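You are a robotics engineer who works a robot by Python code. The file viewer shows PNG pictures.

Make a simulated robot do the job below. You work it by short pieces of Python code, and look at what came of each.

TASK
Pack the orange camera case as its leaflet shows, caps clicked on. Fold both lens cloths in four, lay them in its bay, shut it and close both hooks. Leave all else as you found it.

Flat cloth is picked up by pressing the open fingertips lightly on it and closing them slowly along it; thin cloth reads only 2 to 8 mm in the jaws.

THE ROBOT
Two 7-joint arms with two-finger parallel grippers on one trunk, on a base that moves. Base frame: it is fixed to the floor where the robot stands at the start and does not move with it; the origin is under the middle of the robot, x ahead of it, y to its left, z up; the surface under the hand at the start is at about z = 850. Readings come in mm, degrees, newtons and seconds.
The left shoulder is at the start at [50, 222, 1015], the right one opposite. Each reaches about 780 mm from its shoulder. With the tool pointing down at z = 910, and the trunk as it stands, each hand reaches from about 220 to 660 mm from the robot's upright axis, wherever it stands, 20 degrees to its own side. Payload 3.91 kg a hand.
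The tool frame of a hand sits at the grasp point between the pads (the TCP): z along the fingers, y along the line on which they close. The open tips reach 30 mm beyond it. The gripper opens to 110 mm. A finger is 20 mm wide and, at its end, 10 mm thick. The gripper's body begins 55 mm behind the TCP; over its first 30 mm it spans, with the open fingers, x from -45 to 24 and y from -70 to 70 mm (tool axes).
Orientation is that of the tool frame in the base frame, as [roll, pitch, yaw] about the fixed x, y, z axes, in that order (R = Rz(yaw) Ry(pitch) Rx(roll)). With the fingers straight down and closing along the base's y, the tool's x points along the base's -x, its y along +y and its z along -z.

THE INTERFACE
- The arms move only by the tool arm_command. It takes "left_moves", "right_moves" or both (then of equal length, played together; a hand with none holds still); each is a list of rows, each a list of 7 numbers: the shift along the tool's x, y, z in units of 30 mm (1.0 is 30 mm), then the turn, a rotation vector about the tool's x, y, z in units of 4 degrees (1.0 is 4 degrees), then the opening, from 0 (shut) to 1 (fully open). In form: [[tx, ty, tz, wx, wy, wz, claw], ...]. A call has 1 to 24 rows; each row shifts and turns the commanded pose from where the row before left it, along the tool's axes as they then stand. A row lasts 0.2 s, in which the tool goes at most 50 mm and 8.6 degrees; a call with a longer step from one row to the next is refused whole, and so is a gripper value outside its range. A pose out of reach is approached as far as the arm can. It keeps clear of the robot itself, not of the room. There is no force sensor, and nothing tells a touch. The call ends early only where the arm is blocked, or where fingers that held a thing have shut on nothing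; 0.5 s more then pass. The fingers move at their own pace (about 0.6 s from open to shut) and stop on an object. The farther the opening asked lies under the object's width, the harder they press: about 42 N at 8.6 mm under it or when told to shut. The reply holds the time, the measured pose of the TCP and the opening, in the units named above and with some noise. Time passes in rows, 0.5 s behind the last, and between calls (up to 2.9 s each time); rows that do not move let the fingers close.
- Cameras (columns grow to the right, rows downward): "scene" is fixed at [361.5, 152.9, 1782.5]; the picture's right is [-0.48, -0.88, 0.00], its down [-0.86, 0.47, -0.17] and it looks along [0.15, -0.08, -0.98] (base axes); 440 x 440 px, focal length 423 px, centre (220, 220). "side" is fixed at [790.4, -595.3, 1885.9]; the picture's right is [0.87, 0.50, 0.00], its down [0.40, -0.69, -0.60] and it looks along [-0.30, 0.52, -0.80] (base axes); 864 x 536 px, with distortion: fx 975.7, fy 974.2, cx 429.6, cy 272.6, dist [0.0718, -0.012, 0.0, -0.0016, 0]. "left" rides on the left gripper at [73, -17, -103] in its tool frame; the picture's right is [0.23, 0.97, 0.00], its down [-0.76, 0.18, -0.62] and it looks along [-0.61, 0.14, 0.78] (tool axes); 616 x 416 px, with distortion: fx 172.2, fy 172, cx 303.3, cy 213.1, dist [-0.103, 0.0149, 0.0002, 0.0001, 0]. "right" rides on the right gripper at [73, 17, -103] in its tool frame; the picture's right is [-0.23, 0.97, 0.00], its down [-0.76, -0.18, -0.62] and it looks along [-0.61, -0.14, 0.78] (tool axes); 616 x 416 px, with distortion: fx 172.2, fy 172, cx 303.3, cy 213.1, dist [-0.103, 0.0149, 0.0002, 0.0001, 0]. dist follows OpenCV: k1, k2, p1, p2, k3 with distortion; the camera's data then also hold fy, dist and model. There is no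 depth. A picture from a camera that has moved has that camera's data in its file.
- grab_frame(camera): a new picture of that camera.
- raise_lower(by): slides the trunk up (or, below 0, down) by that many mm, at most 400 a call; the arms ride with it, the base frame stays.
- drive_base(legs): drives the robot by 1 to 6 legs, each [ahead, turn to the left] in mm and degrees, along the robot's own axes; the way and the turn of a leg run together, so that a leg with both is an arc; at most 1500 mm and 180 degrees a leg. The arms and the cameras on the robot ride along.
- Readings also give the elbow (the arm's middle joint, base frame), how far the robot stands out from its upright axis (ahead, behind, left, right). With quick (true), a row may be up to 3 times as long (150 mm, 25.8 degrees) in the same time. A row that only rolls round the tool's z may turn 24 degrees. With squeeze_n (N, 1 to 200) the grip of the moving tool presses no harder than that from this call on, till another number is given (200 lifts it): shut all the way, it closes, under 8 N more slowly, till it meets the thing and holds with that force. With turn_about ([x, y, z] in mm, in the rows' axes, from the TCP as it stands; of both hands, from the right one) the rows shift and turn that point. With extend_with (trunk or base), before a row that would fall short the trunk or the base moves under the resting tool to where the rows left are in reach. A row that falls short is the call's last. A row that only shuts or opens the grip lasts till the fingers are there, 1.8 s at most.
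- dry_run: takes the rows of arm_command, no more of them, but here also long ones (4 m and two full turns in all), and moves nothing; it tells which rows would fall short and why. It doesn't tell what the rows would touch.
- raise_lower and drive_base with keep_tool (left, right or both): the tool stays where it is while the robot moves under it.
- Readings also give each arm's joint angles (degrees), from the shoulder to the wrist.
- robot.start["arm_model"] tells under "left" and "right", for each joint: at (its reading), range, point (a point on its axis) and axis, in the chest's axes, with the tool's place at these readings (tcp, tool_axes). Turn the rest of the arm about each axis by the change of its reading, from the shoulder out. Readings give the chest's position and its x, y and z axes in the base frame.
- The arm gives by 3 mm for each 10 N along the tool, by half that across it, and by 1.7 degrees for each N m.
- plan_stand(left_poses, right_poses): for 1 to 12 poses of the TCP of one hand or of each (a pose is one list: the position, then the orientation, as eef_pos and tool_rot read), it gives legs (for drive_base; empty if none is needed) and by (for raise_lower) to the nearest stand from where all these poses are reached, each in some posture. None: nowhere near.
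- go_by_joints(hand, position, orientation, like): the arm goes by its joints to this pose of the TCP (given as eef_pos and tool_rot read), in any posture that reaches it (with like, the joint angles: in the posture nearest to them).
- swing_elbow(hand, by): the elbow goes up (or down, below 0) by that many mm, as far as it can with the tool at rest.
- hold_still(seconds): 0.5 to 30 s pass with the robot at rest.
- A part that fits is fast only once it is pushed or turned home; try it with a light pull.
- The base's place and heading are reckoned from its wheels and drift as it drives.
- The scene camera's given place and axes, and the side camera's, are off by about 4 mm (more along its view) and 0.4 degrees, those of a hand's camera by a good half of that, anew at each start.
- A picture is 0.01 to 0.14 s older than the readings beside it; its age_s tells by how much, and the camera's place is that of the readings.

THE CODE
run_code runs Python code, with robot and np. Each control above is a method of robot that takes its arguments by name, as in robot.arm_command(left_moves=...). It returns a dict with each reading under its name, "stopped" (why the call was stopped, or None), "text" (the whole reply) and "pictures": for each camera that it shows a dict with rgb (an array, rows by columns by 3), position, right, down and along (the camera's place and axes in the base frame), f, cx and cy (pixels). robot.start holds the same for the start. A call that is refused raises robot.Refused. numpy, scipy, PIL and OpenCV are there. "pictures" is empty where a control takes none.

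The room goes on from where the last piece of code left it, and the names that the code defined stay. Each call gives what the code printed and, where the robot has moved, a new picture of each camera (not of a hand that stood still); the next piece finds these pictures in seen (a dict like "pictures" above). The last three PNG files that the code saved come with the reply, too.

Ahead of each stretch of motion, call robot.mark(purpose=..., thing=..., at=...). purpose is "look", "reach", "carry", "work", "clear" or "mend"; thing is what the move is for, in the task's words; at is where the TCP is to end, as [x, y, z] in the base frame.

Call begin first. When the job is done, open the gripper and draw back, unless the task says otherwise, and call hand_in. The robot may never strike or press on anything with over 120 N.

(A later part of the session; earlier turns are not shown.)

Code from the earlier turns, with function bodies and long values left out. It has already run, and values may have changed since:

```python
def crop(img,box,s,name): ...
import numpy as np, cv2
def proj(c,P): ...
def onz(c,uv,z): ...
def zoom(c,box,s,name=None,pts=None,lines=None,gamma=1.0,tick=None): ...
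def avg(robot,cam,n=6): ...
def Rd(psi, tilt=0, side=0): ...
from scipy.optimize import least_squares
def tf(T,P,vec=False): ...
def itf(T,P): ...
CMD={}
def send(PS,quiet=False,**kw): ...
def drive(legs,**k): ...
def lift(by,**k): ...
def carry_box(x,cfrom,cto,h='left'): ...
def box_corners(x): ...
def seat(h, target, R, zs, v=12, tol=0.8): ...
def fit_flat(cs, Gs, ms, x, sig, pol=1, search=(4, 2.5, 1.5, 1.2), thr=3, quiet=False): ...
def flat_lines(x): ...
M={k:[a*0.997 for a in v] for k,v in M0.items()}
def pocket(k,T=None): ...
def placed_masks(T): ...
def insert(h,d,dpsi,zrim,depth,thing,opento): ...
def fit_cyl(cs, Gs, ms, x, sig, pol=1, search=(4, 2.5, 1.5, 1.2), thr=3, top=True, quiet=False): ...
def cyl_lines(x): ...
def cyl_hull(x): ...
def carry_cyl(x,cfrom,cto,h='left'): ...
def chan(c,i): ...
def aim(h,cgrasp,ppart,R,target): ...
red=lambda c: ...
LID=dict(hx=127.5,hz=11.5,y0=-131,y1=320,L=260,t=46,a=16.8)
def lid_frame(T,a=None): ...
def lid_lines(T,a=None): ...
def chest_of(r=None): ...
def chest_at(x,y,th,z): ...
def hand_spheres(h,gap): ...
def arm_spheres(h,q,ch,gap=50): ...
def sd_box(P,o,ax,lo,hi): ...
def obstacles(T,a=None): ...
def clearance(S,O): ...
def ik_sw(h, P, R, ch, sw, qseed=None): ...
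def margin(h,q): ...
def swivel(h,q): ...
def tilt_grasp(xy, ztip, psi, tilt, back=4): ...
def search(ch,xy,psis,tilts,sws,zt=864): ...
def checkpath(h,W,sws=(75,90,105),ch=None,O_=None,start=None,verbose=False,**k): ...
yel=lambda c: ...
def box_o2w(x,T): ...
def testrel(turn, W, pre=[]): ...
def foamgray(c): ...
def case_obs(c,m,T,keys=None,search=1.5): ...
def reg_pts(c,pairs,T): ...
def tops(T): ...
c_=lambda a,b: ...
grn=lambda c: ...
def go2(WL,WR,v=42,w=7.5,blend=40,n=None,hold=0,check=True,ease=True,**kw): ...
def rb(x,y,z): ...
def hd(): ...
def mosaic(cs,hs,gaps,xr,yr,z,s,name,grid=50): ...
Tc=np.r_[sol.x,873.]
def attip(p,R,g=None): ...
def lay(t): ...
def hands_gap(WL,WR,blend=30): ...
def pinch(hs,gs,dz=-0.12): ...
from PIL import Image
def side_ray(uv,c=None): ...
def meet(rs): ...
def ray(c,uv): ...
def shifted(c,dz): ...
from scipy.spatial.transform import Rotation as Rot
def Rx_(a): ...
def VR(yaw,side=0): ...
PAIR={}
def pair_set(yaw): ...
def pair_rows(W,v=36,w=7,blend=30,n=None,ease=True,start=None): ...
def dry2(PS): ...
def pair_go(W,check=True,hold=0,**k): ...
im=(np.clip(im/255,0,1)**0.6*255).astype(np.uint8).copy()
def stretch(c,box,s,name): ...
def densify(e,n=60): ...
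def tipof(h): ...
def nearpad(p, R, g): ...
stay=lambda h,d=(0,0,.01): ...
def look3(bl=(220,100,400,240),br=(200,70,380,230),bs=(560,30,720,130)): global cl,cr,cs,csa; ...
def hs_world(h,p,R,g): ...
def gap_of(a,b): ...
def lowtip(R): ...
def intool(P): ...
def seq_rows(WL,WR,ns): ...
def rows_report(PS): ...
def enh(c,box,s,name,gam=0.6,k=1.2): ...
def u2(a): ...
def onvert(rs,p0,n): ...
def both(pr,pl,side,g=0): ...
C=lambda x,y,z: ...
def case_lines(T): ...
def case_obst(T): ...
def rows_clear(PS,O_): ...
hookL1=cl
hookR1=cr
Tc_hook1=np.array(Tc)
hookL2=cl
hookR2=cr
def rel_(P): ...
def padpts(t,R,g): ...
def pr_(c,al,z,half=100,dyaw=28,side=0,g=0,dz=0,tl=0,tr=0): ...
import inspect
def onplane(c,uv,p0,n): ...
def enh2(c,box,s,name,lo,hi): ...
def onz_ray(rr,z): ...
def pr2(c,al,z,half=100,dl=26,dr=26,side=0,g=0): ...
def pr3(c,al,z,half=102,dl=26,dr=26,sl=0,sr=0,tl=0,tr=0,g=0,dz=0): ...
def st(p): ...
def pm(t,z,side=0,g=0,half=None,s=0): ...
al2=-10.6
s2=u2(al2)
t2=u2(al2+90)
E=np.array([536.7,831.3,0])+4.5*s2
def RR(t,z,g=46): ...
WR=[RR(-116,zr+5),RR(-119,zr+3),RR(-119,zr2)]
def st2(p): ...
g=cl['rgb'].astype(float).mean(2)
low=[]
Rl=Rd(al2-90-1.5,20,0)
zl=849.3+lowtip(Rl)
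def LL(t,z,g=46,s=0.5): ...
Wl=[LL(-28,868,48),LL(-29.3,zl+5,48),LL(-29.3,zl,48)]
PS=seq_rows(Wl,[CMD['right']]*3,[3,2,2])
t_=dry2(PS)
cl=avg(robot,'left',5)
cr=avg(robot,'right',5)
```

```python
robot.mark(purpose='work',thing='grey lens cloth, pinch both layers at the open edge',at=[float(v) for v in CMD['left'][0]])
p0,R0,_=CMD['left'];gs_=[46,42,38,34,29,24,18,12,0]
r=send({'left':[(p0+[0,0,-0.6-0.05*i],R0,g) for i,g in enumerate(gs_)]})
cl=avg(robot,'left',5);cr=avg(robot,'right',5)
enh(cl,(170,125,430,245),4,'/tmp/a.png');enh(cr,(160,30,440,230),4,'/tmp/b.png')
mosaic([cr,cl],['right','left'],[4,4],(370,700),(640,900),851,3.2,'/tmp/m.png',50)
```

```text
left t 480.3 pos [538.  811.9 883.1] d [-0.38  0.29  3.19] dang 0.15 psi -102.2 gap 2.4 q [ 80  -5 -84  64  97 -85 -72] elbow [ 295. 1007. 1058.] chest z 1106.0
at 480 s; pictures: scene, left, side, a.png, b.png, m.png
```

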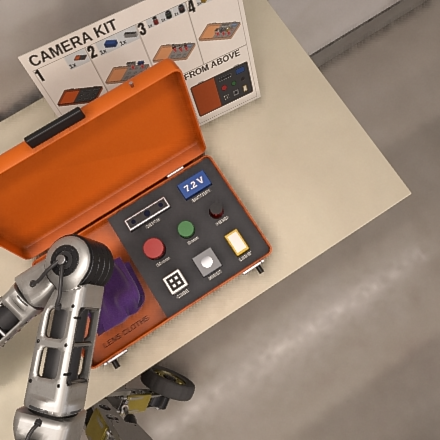

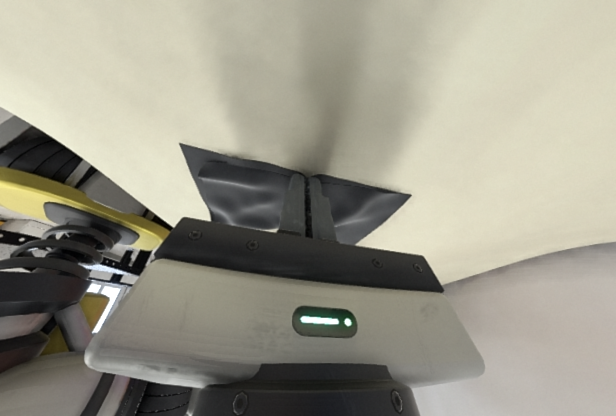

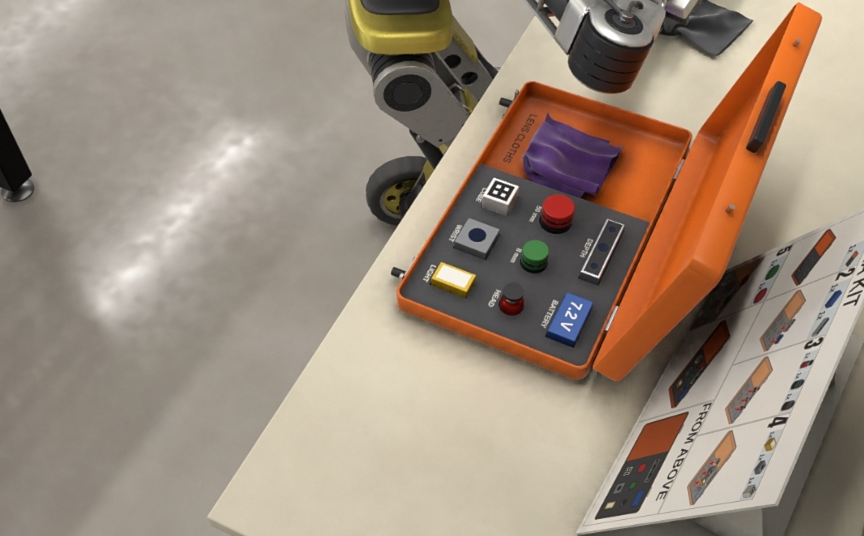

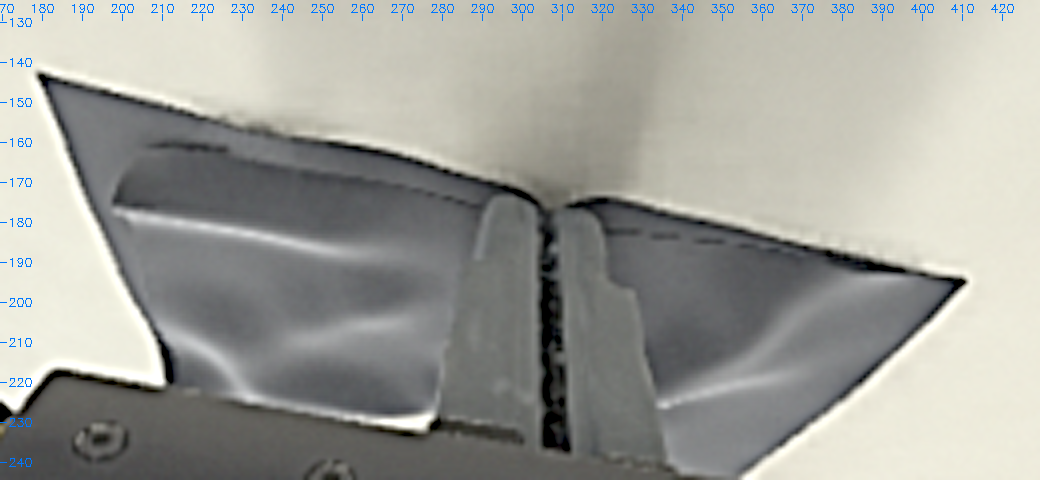

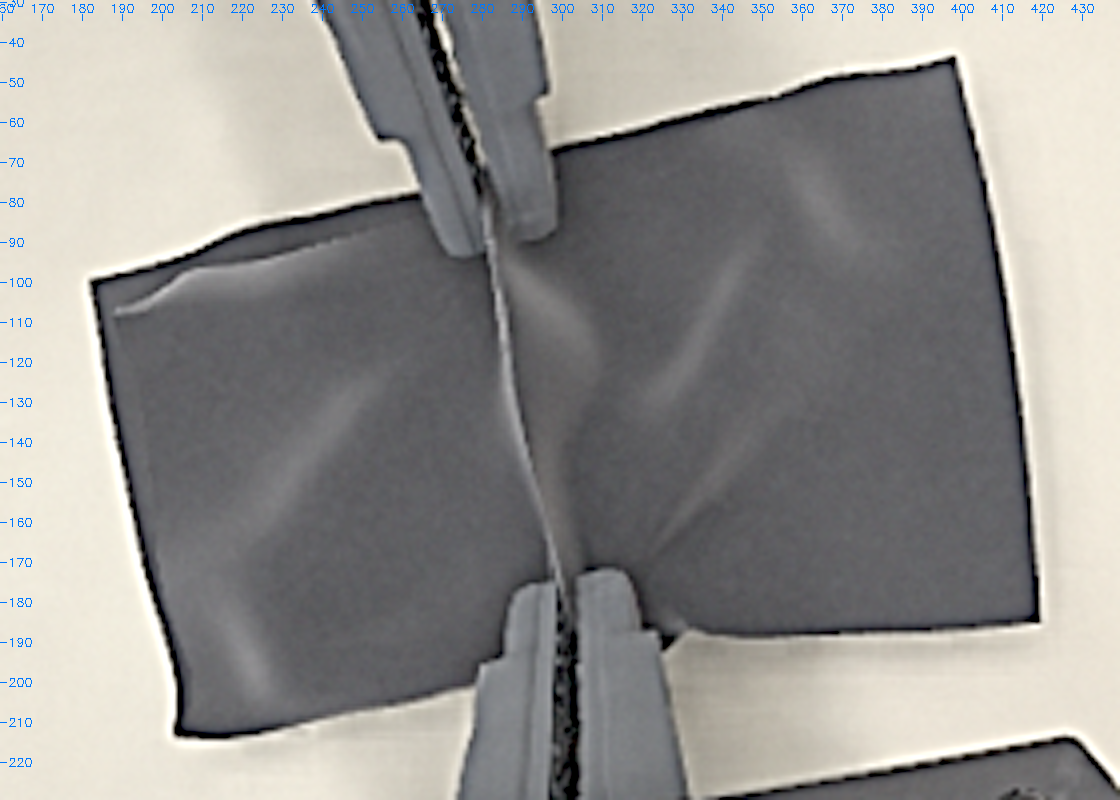

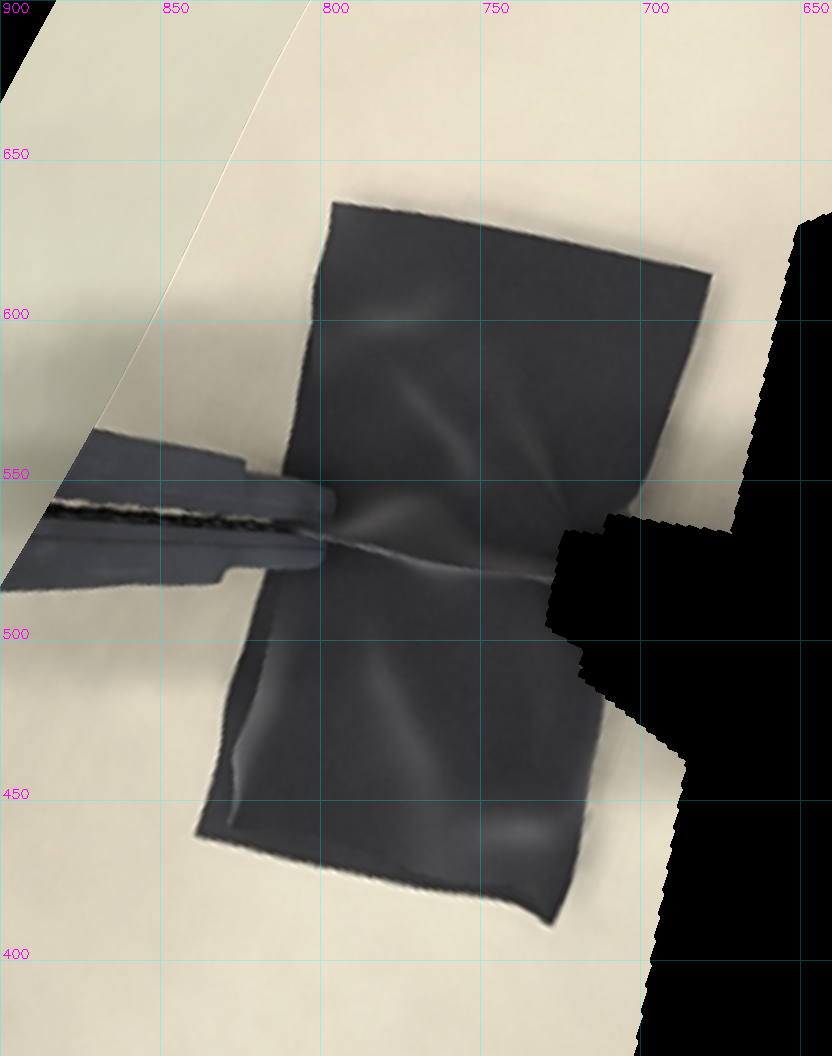

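```python
yaw0=al2+90
c0=pair_set(yaw0);print(c0)
robot.mark(purpose='work',thing='grey lens cloth, second fold',at=[float(c0[0]),float(c0[1]),1016.0])
r=pair_go([(c0+[0,0,40],VR(yaw0),0),(np.r_[c0[:2],1016],VR(yaw0),0)],v=22,hold=2)
cl=avg(robot,'left',2);cr=avg(robot,'right',2);cs=avg(robot,'side',2)
enh(cl,(220,60,400,230),5,'/tmp/a.png');enh(cr,(200,20,400,210),5,'/tmp/b.png');enh(cs,(640,0,780,70),7,'/tmp/c.png')
```

```text
[527.73 757.54 852.4 ]
left t 482.6 pos [ 538.3  811.2 1045.2] d [-0.08 -0.41  1.68] dang 0.14 psi -102.2 gap 2.4 q [  96   -8  -73   59  106 -100  -68] elbow [ 303.  996. 1143.] chest z 1105.9 
right t 482.6 pos [ 516.2  700.1 1044.5] d [-0.4   0.67  1.46] dang 0.22 psi -100.6 gap 1.9 q [111  77 -85 139 -77  77  22] elbow [ 539.  335. 1139.] chest z 1105.9
at 483 s; pictures: scene, right, left, side, a.png, b.png, c.png
```

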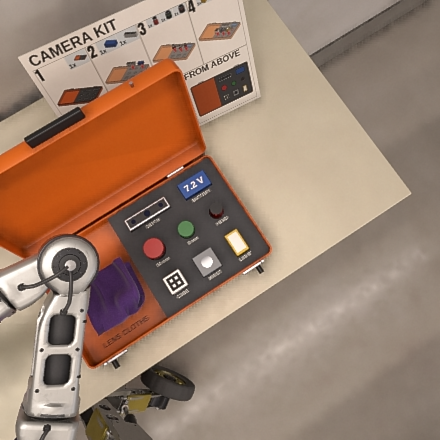

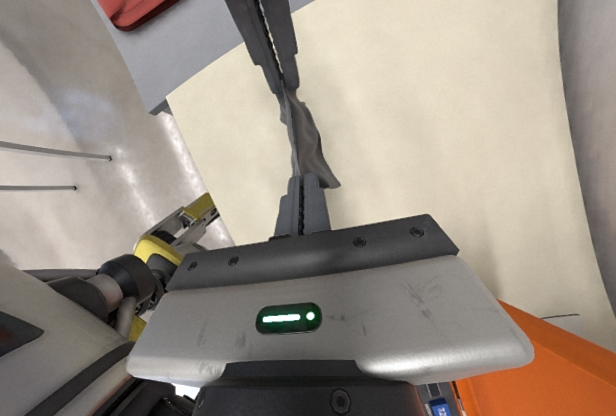

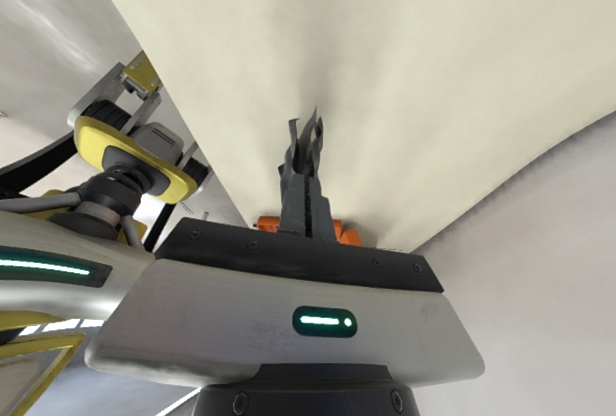

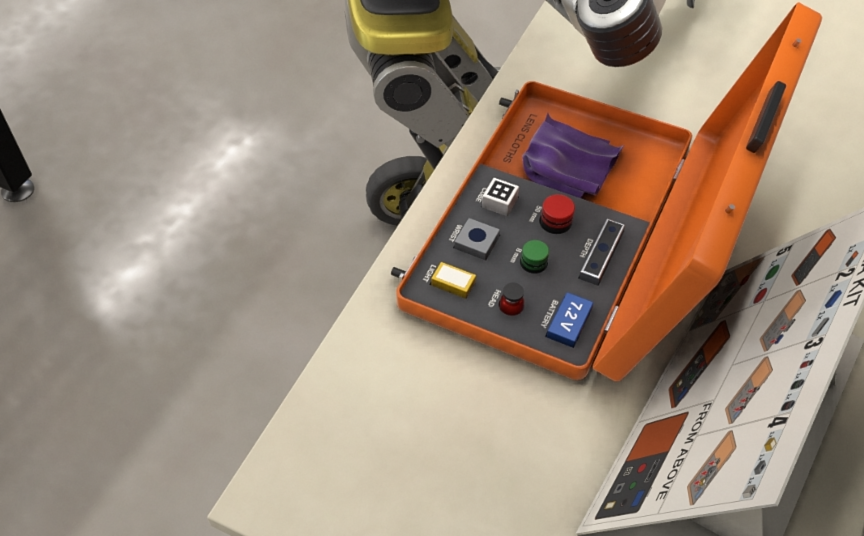

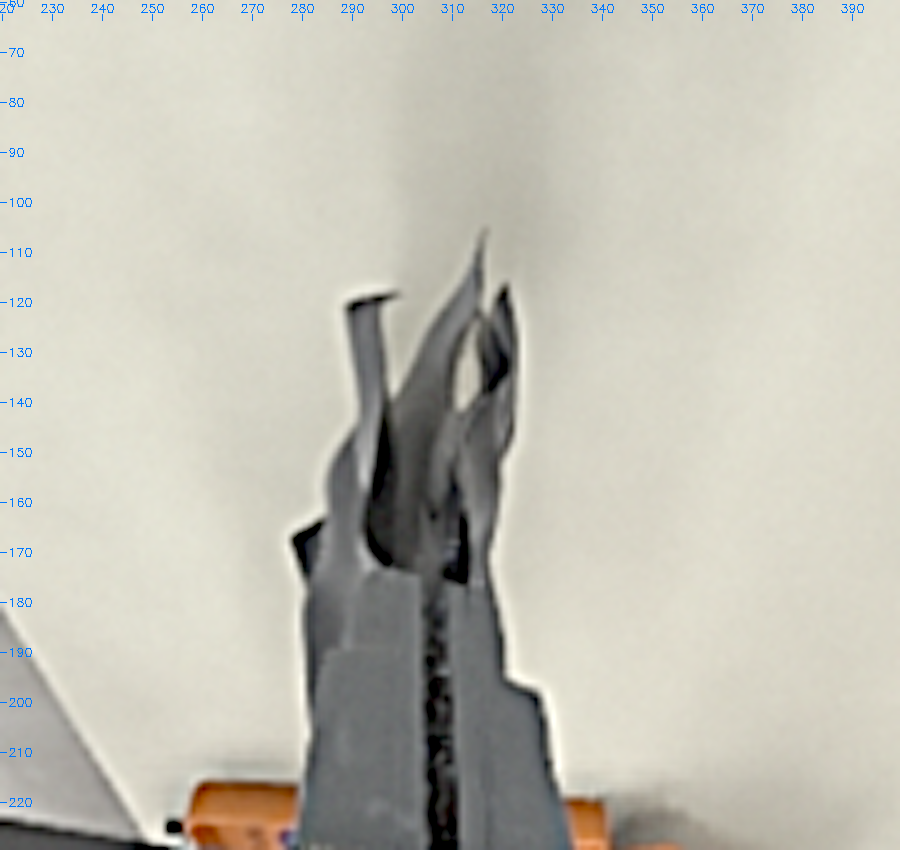

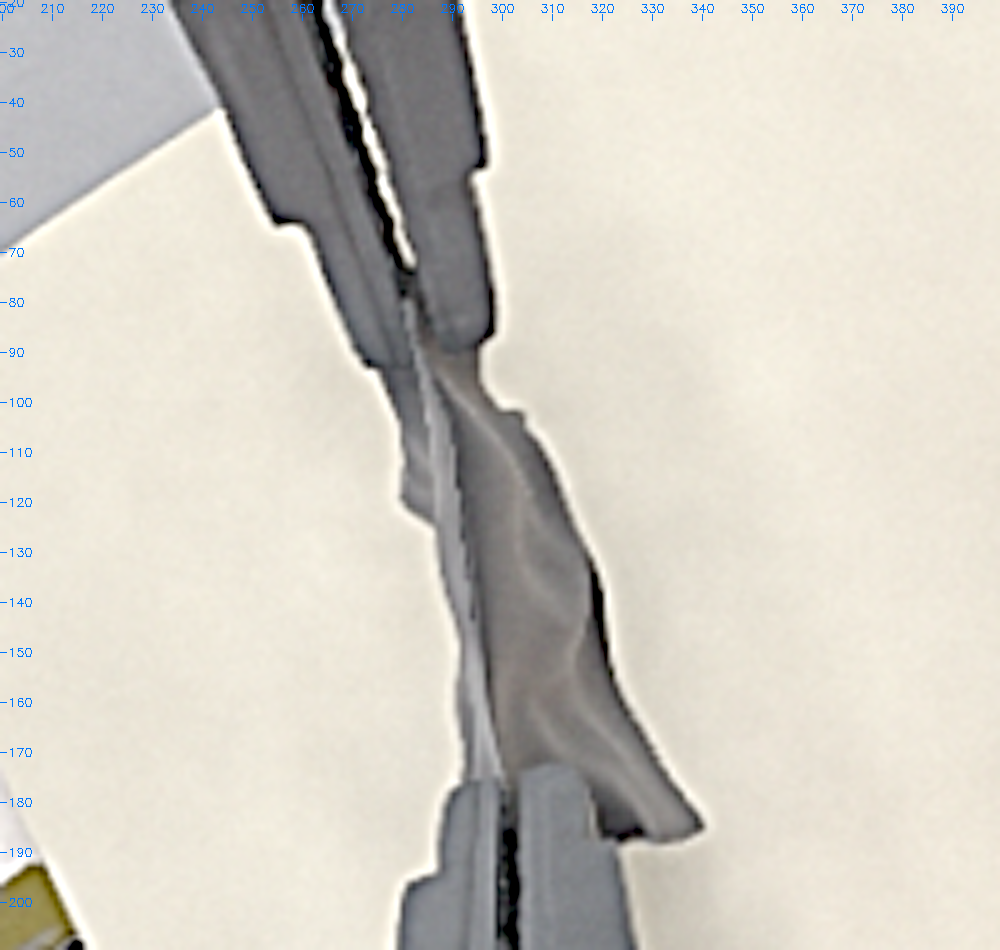

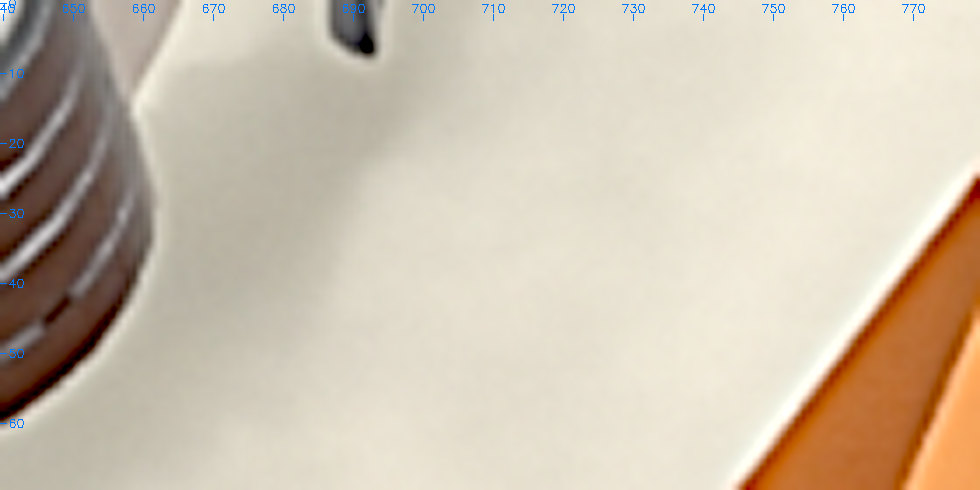

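```python
for uv in [(20,192),(0,300),(0,530),(100,0),(200,0)]: print(uv,np.round(onz_ray(side_ray(uv),0)))
def pose6(p,R): return [float(v) for v in p]+[float(v) for v in Rot.from_matrix(R).as_euler('xyz',degrees=True)]
def pairpose(c,yaw,side):
    R=VR(yaw,side);return {h:(np.array(c)+R@PAIR['rel'][h][0],R@PAIR['rel'][h][1]) for h in ('left','right')}
yw=Tc[2]+90
PP=[pairpose(C(100,233,960),yw,-12),pairpose(C(-25,233,888),yw,-18),pairpose(C(60,245,1050),yw,-8)]
print(robot.plan_stand(left_poses=[pose6(*p['left']) for p in PP],right_poses=[pose6(*p['right']) for p in PP])['text'][:400])
am=robot.start['arm_model'];print([ (np.round(j['point']),np.round(j['axis'],2),j['range']) for j in am['right']['joints']] if 'joints' in am['right'] else am['right'])
zoom(cs,(740,70,800,160),10,'/tmp/c.png',gamma=0.5)
sc=avg(robot,'scene',5);zoom(sc,(15,100,95,155),12,'/tmp/d.png',gamma=0.5)
```

```text
(20, 192) [-921.  386.    0.]
(0, 300) [-725.  107.    0.]
(0, 530) [-323. -313.   -0.]
(100, 0) [-1251.  1090.    -0.]
(200, 0) [-993. 1239.    0.]
legs: [[0.0, 63.4], [-167.7, 0.0], [0.0, -93.4]]
by: 100.0
{'at': [127.66, 24.95, -90.02, 101.88, -53.04, 97.86, -100.34], 'range': [[-66.0, 170.0], [-23.0, 147.0], [-147.0, 147.0], [2.0, 144.0], [-164.0, 164.0], [-115.0, 115.0], [-172.0, 172.0]], 'point': [[50.0, -157.8, 0.0], [50.0, -222.2, 0.0], [114.1, -259.9, 49.5], [270.3, -329.7, 170.0], [302.2, -244.4, 194.6], [337.4, -53.7, 221.6], [337.3, -53.6, 166.6]], 'axis': [[0.0, -1.0, 0.0], [0.611, 0.0, -0.7917], [0.7177, -0.4219, 0.5539], [-0.6108, 0.0004, 0.7918], [0.1793, 0.9741, 0.1379], [-0.9835, 0.181, 0.0005], [-0.0003, 0.0012, -1.0]], 'slides': [False, False, False, False, False, False, False], 'tcp': [337.3, -53.4, 31.6], 'tool_axes': [[-1.0, 0.0015, 0.0003], [0.0015, 1.0, 0.0012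], [-0.0003, 0.0012, -1.0]]}
at 483 s; pictures: scene, side, c.png, d.png
```

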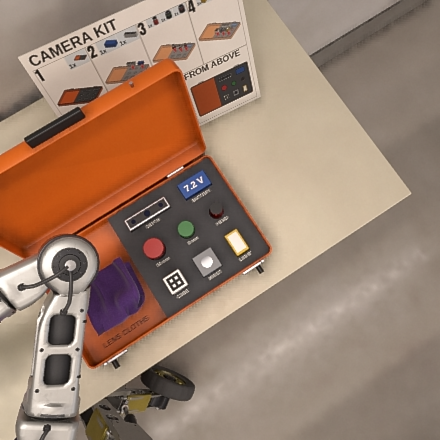

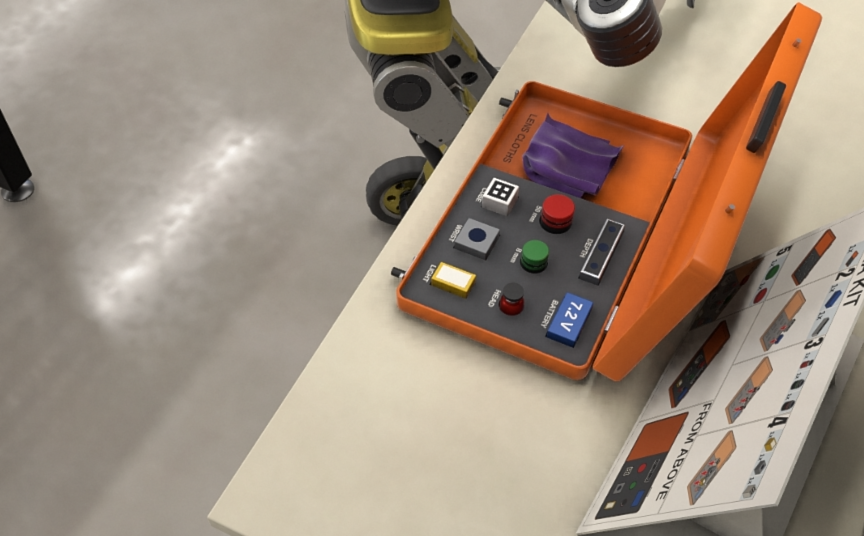

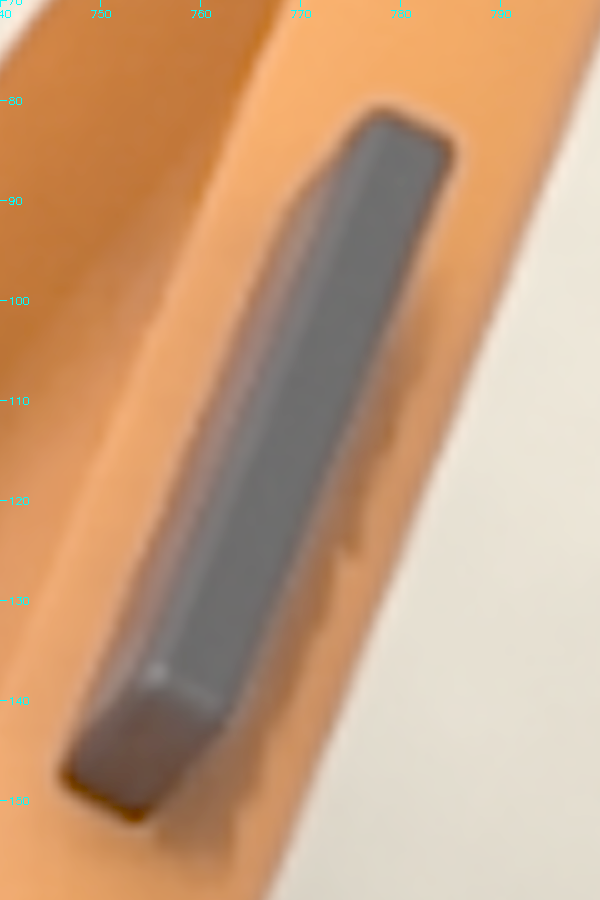

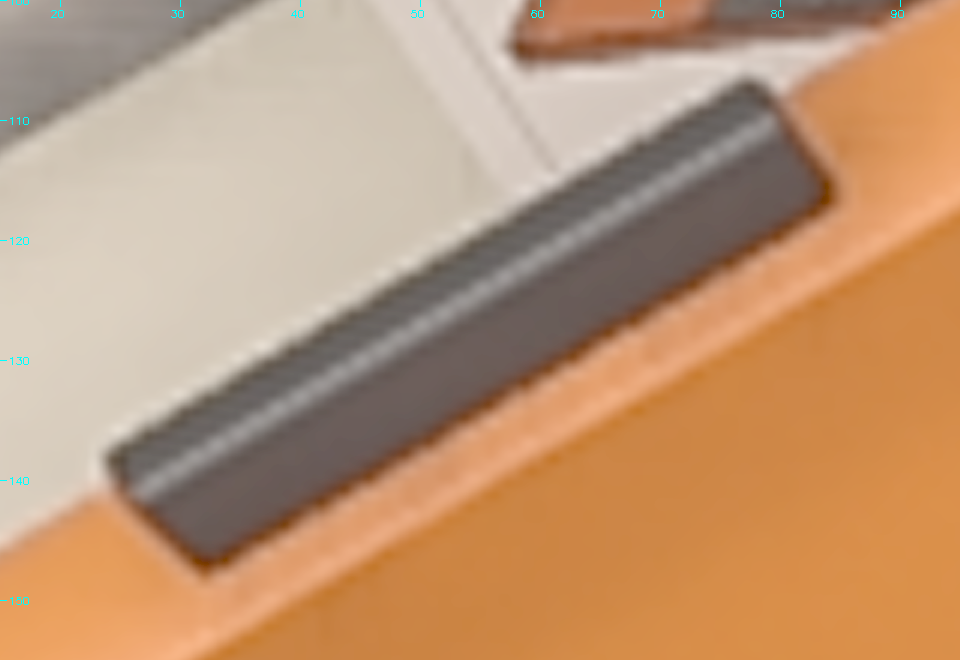

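```python
print(Tc_hook1,Tc,LID if 'LID' in globals() else None)
for nm,c in (('hookL1',hookL1),('hookR1',hookR1),('hookL2',hookL2),('hookR2',hookR2)):
    print(nm,np.round(c['position']),np.round(proj(c,tf([-140,255,-5],Tc_hook1))) if 'tf' in globals() else '')
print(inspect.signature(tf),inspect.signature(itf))
im=np.vstack([np.hstack([hookL1['rgb'],hookR1['rgb']]),np.hstack([hookL2['rgb'],hookR2['rgb']])]).astype(np.uint8)
Image.fromarray(im).save('/tmp/h.png')
cs=avg(robot,'side',8);sc=avg(robot,'scene',8)
def crop(c,box,s): return cv2.resize(np.clip((c['rgb'][box[1]:box[3],box[0]:box[2]]/255.)**0.6*255,0,255).astype(np.uint8),None,fx=s,fy=s,interpolation=cv2.INTER_CUBIC)
Image.fromarray(np.vstack([np.hstack([crop(cs,(485,80,535,125),10),crop(cs,(378,250,428,295),10)]),np.hstack([crop(sc,(90,340,140,385),10),crop(sc,(232,245,282,290),10)])])).save('/tmp/k.png')
```

```text
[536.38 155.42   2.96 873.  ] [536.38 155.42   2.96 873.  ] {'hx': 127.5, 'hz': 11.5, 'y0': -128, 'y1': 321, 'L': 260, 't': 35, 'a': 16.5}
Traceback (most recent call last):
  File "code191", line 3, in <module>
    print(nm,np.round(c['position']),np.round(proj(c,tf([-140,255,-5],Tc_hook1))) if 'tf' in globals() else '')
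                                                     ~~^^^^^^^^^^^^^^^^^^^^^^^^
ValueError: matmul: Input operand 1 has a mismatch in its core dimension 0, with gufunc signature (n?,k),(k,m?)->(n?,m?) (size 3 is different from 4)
at 483 s; pictures: none, as the robot has not moved
```

```python
for nm,c in (('hookL1',hookL1),('hookR1',hookR1),('hookL2',hookL2),('hookR2',hookR2)):
    print(nm,np.round(c['position']),np.round(proj(c,C(-140,255,868))))
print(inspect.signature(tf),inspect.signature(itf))
im=np.vstack([np.hstack([hookL1['rgb'],hookR1['rgb']]),np.hstack([hookL2['rgb'],hookR2['rgb']])]).astype(np.uint8)
Image.fromarray(im).save('/tmp/h.png')
cs=avg(robot,'side',8);sc=avg(robot,'scene',8)
def crop(c,box,s,gam=0.6): return cv2.resize(np.clip((c['rgb'][box[1]:box[3],box[0]:box[2]]/255.)**gam*255,0,255).astype(np.uint8),None,fx=s,fy=s,interpolation=cv2.INTER_CUBIC)
Image.fromarray(np.vstack([np.hstack([crop(cs,(485,80,535,125),10),crop(cs,(378,250,428,295),10)]),np.hstack([crop(sc,(90,340,140,385),10),crop(sc,(232,245,282,290),10)])])).save('/tmp/k.png')
```

```text
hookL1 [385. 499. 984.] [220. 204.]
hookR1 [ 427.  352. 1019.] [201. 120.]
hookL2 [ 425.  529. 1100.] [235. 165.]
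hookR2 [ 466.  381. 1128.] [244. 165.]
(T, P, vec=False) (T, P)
at 483 s; pictures: h.png, k.png
```

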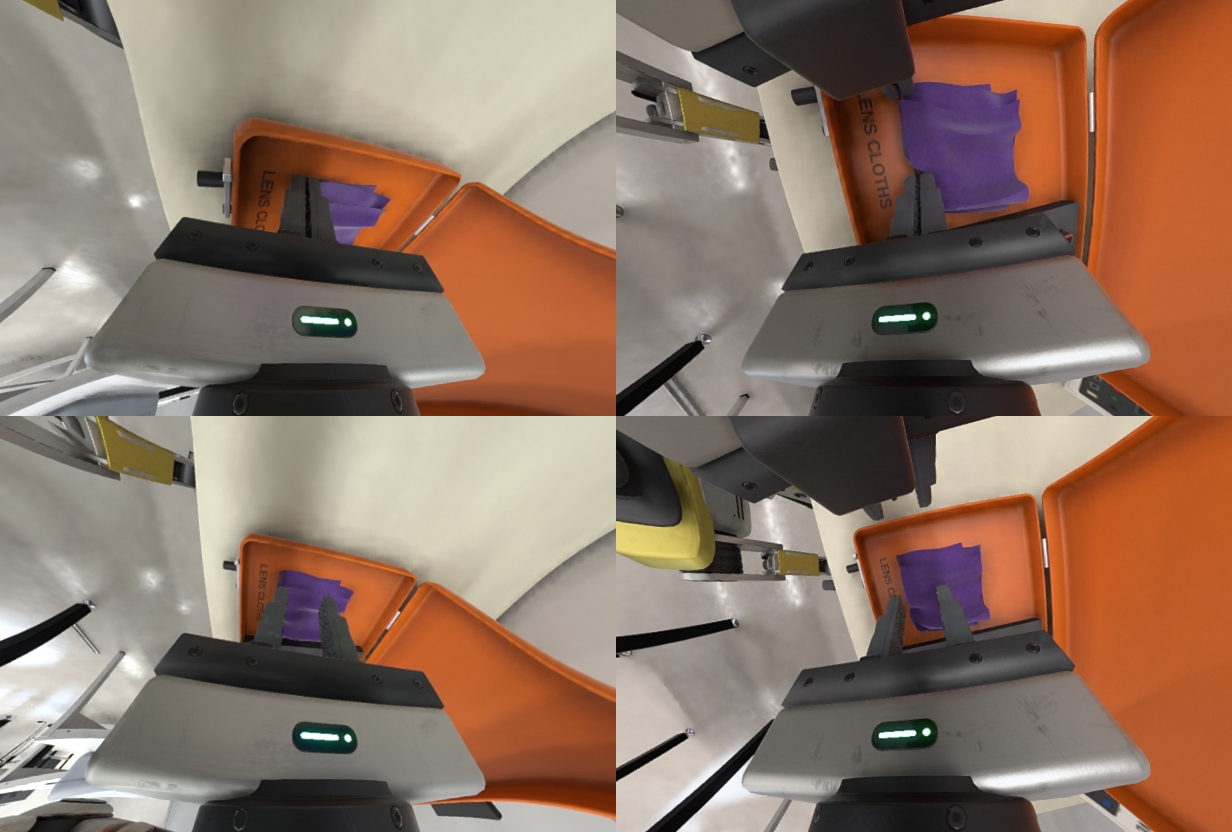

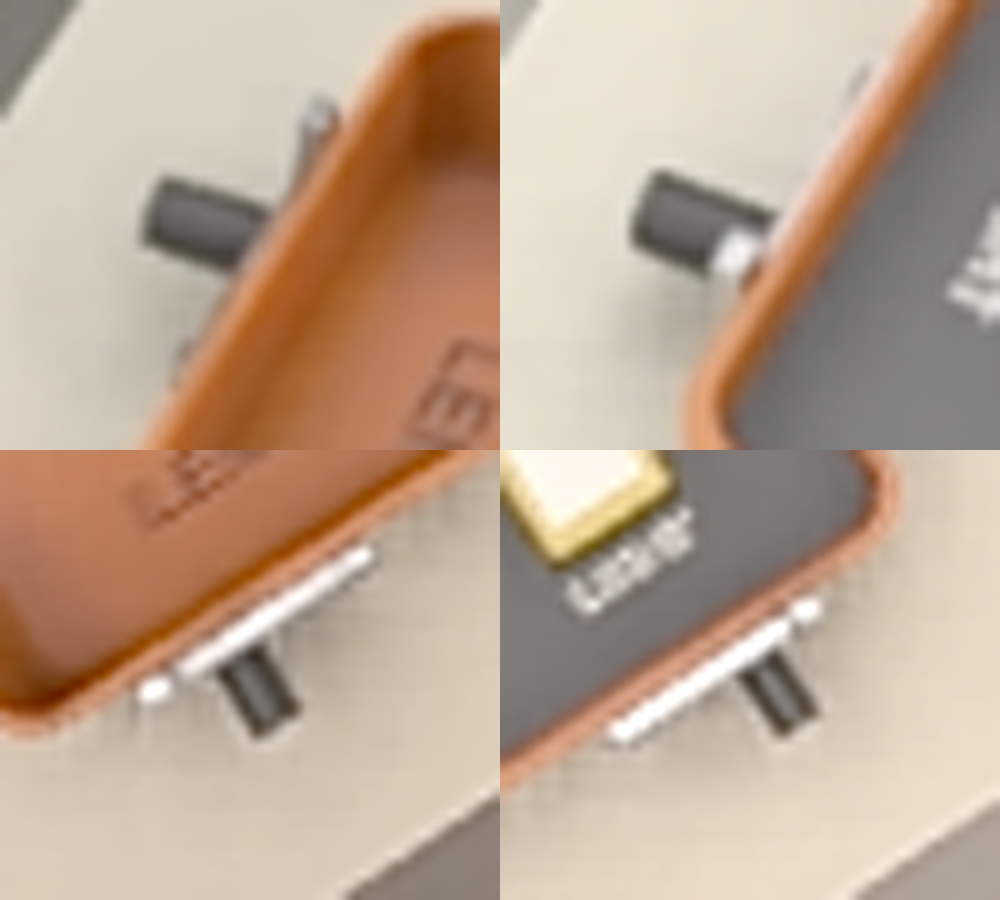

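```python
robot.mark(purpose='carry',thing='grey lens cloth, to the bay of the case',at=[422.0,148.0,1090.0])
r=lift(45)
r=drive([[-60,42],[-326,0],[0,-76.2]])
print(r['text'][:1000] if isinstance(r,dict) else r)
cl=avg(robot,'left',3);cr=avg(robot,'right',3)
```

```text
chest [129.7, 661.9, 1151.5] None
base [32.2, 289.6, 3.1] None
time: 492.1
left_eef_pos: [453.2, 186.3, 1089.3]
left_tool_rot: [-180.0, 19.9, 44.1]
left_finger_gap: 2.4
left_joint angles: [96.2, -7.8, -73.9, 59.0, 106.6, -99.3, -67.6]
left_elbow: [360.0, 471.0, 1189.0]
right_eef_pos: [373.2, 106.5, 1089.1]
right_tool_rot: [-179.9, -28.3, 45.6]
right_finger_gap: 1.9
right_joint angles: [110.7, 77.1, -84.4, 139.0, -77.7, 76.7, 22.5]
right_elbow: [189.0, -210.0, 1184.0]
trunk travel left (down, up): [-393.0, 89.0]
robot x, y, heading: [32.2, 289.6, 3.1]
stands out: [520.0, 290.0, 290.0, 570.0]
chest position: [30.5, 289.4, 1151.5]
chest axes: [[0.9983, 0.0578, -0.0001], [-0.0578, 0.9983, -0.0001], [0.0001, 0.0001, 1.0]]
at 493 s; pictures: scene, right, left, side
```

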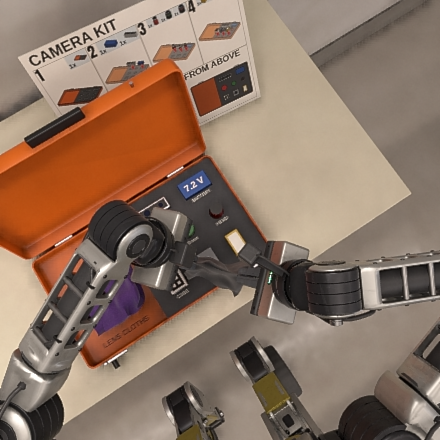

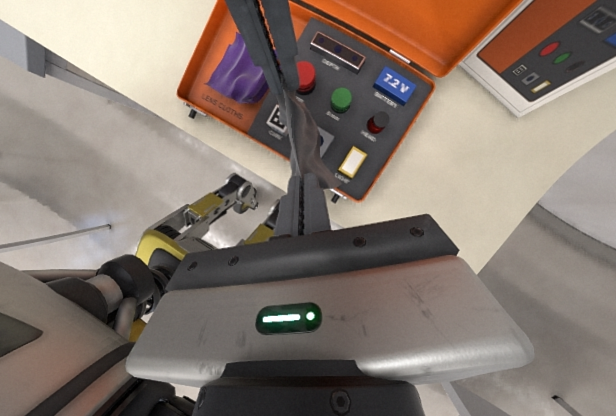

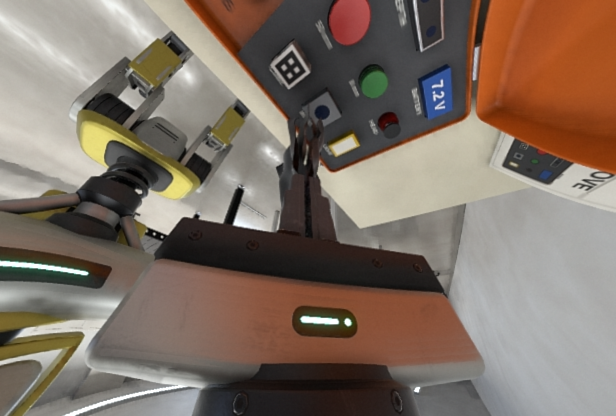

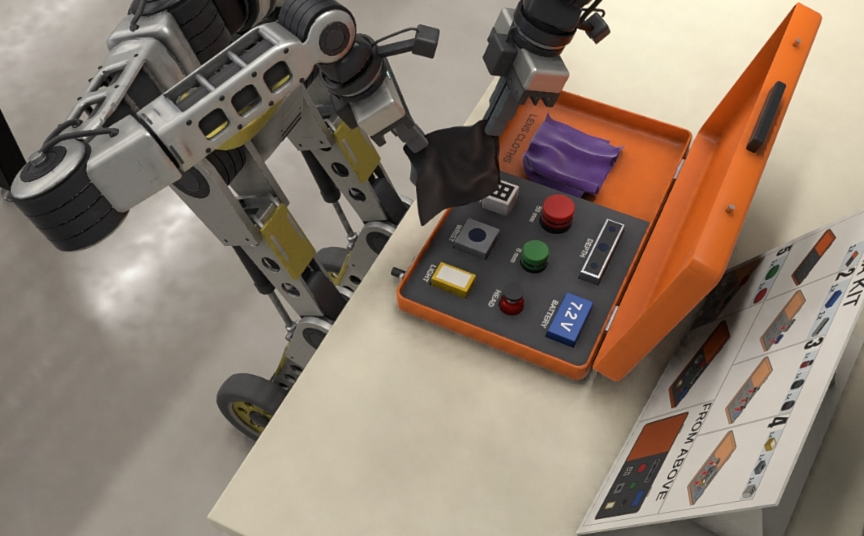

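```python
cl=avg(robot,'left',5);cr=avg(robot,'right',5)
zoom(cr,(160,0,480,220),3,'/tmp/b.png',lines=case_lines(Tc));zoom(cl,(180,0,520,190),3,'/tmp/a.png',lines=case_lines(Tc))
```

```text
at 493 s; pictures: b.png, a.png
```

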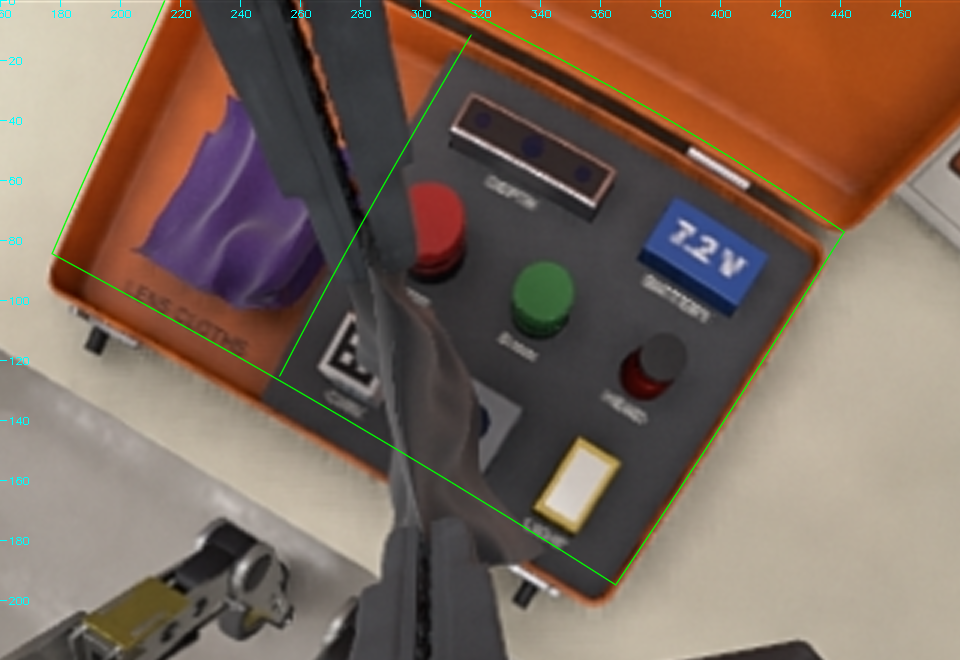

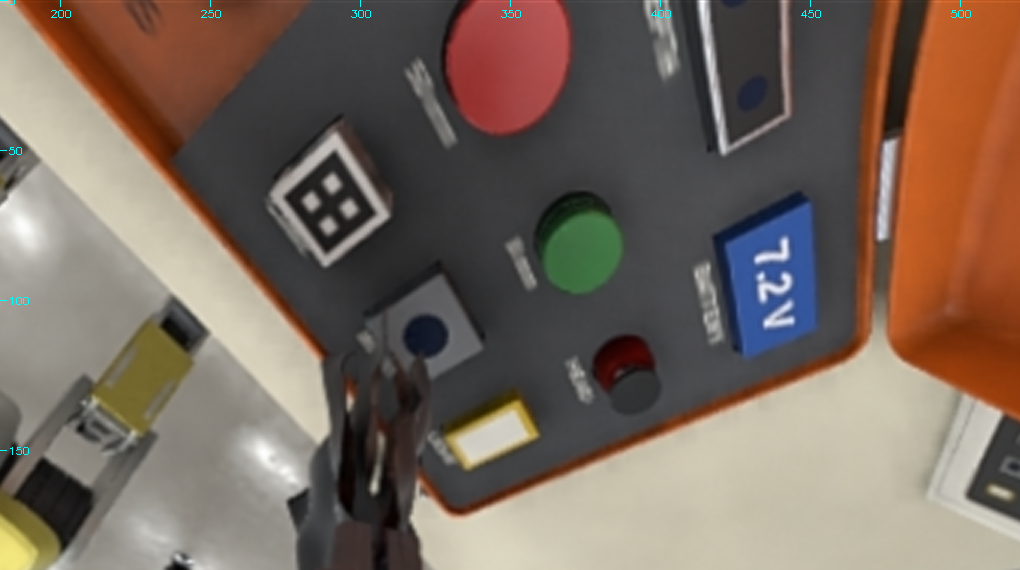

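```python
print({k:np.round(v,1).tolist() for k,v in M.items()})
obs={'green':((340.7,97),(373.5,83)),'head':((380.7,118.5),(391.5,130)),'light':((352.5,161.5),(343.3,143.5)),'batt':((395.5,83.5),(437,92)),'depthR':((354,58),(430.5,31))}
for k,(a,b) in obs.items():
    p,e=meet([ray(cr,a),ray(cl,b)]);print(k,np.round(p,1),e,np.round(itf(Tc,p),1))
```

```text
{'cube': [-76.5, 81.4, 39.9, 39.9], 'wrist': [-76.5, 3.4, 47.9, 47.9], 'light': [-76.5, -72.6, 51.8, 31.9], 'depth': [80.1, 55.3, 27.9, 101.9], 'batt': [80.1, -64.7, 37.9, 68.0], 'l50': [5.3, 81.4, 21.9], 'l8': [5.3, 3.4, 17.9], 'head': [5.3, -72.6, 16.0]}
green [528.1 160.3 901.8] [0.5, 0.5] [-8.   5.3 28.8]
head [533.   84.8 908.8] [0.7, 0.7] [ -7.  -70.4  35.8]
light [453.2  80.7 885.7] [1.5, 1.5] [-86.9 -70.3  12.7]
batt [608.   97.6 883.1] [2.0, 2.0] [ 68.5 -61.4  10.1]
depthR [599.8 180.3 893.8] [0.1, 0.1] [64.6 21.6 20.8]
at 493 s; pictures: none, as the robot has not moved
```

```python
keys={'green':'l8','head':'head','light':'light','batt':'batt'}
Pw=np.array([meet([ray(cr,obs[k][0]),ray(cl,obs[k][1])])[0] for k in keys]);Pm=np.array([[M[v][0],M[v][1],0] for v in keys.values()])
# add rim corners seen by the right camera
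rim=[((178.5,94),(-122.5,317.5)),((359,199.5),(-122.5,-123.5)),((432.5,85.5),(122.5,-123.5))]
def f(t):
    T=np.r_[t,873];res=(tf(T,Pm)[:,:2]-Pw[:,:2]).ravel()
    res2=np.concatenate([(onz(cr,uv,884)[:2]-tf(T,np.array([m[0],m[1],11.]))[:2])*0.6 for uv,m in rim]);return np.r_[res,res2]
sol=least_squares(f,Tc[:3]);print(sol.x,np.round(sol.fun,1))
Tc=np.r_[sol.x,873.];O=obstacles(Tc);OC=case_obst(Tc);print(C(0,0,873))
zoom(cr,(160,0,480,220),3,'/tmp/b.png',lines=case_lines(Tc))
yaw1=yaw0-34.1;c1=pair_set(yaw1);print(c1,np.round(tipof('left')-tipof('right'),1))
yw=Tc[2]+90;yc=232
W=[(C(-20,150,1050),VR(yw-15,-2),0),(C(88,yc,1012),VR(yw,-10),0),(C(102,yc,975),VR(yw,-13),0)]
PS,end=pair_rows(W);print(len(PS['left']),dry2(PS)[:300]);print(rows_clear(PS,O))
```

```text
[522.76 156.4    3.76] [-0.2 -0.2 -0.2 -0.5 -2.  -1.7 -1.1 -0.5  0.7 -6.5 -1.9  1.8 -4.5 -0. ]
[522.76 156.4  873.  ]
[ 414.49  147.95 1061.89] [62.8 62.5 -1.6]
12 every row is in reach
[('left', [(174, 'lid front'), (169, 'lid front'), (158, 'lid front'), (147, 'lid front'), (137, 'lid front'), (125, 'lid front'), (109, 'lid front'), (91, 'lid front'), (71, 'lid left'), (49, 'lid left'), (34, 'lid left'), (27, 'lid left')]), ('right', [(300, 'lid right'), (281, 'lid right'), (254, 'lid front'), (227, 'lid front'), (200, 'lid front'), (172, 'lid front'), (144, 'lid front'), (116, 'lid front'), (88, 'lid front'), (63, 'lid front'), (56, 'lid front'), (55, 'lid plate')])]
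at 493 s; pictures: scene, side, b.png
```

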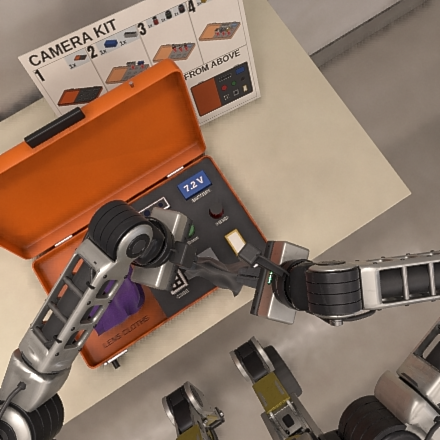

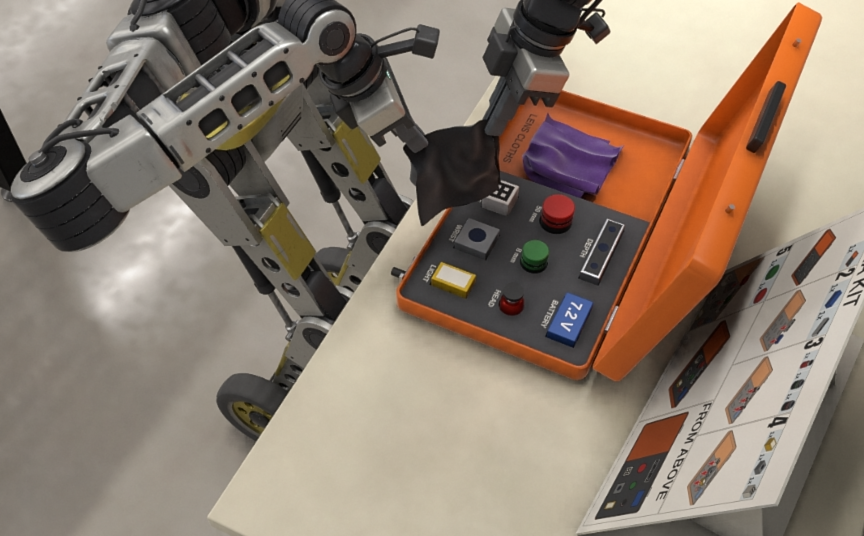

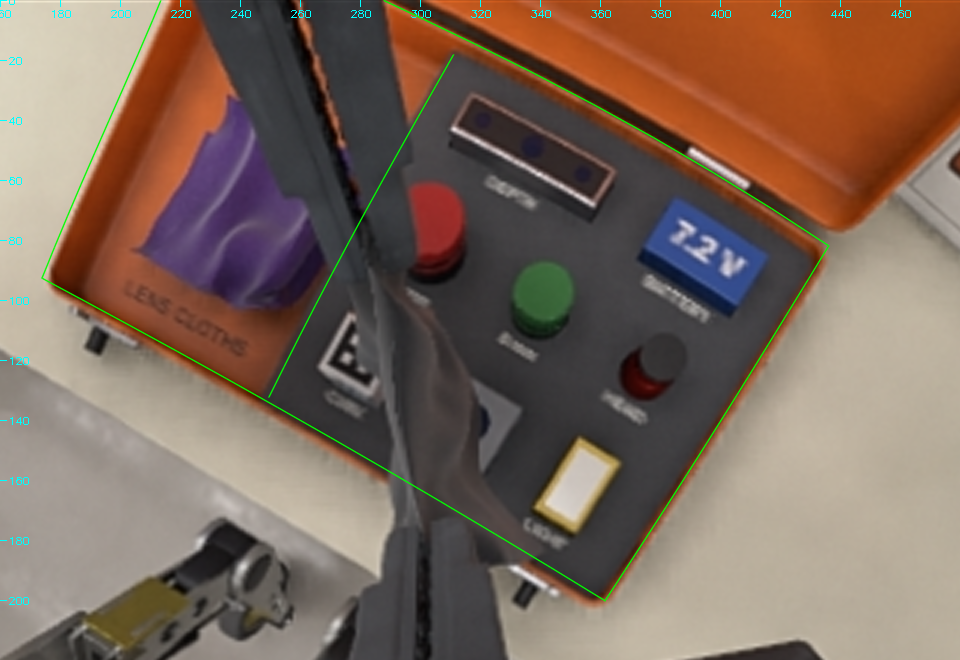

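```python
W=[(C(-20,150,1050),VR(yw-15,-2),0),(C(70,yc-8,1022),VR(yw,-9),0),(C(88,yc,1000),VR(yw,-11),0)]
robot.mark(purpose='carry',thing='grey lens cloth, into the bay',at=[float(v) for v in W[-1][0]])
r=pair_go(W,v=28,hold=2)
cl=avg(robot,'left',3);cr=avg(robot,'right',3);cs=avg(robot,'side',3)
zoom(cl,(190,40,430,240),4,'/tmp/a.png',lines=case_lines(Tc),gamma=0.7);zoom(cr,(150,30,410,240),4,'/tmp/b.png',lines=case_lines(Tc),gamma=0.7);zoom(cs,(560,40,740,230),5,'/tmp/c.png',gamma=0.7)
```

```text
left t 495.8 pos [ 587.2  447.5 1027.4] d [ 0.1  -0.23  0.39] dang 0.27 psi -87.4 gap 2.4 q [ 87  32 -75  76  92 -81 -50] elbow [ 320.  672. 1144.] chest z 1151.8 
right t 495.8 pos [ 593.6  334.6 1026.5] d [-0.23 -0.33 -0.17] dang 0.23 psi -85.8 gap 1.9 q [ 93  17 -87  68 -78  67 -44] elbow [ 387.   20. 1167.] chest z 1151.8
at 497 s; pictures: scene, right, left, side, a.png, b.png, c.png
```

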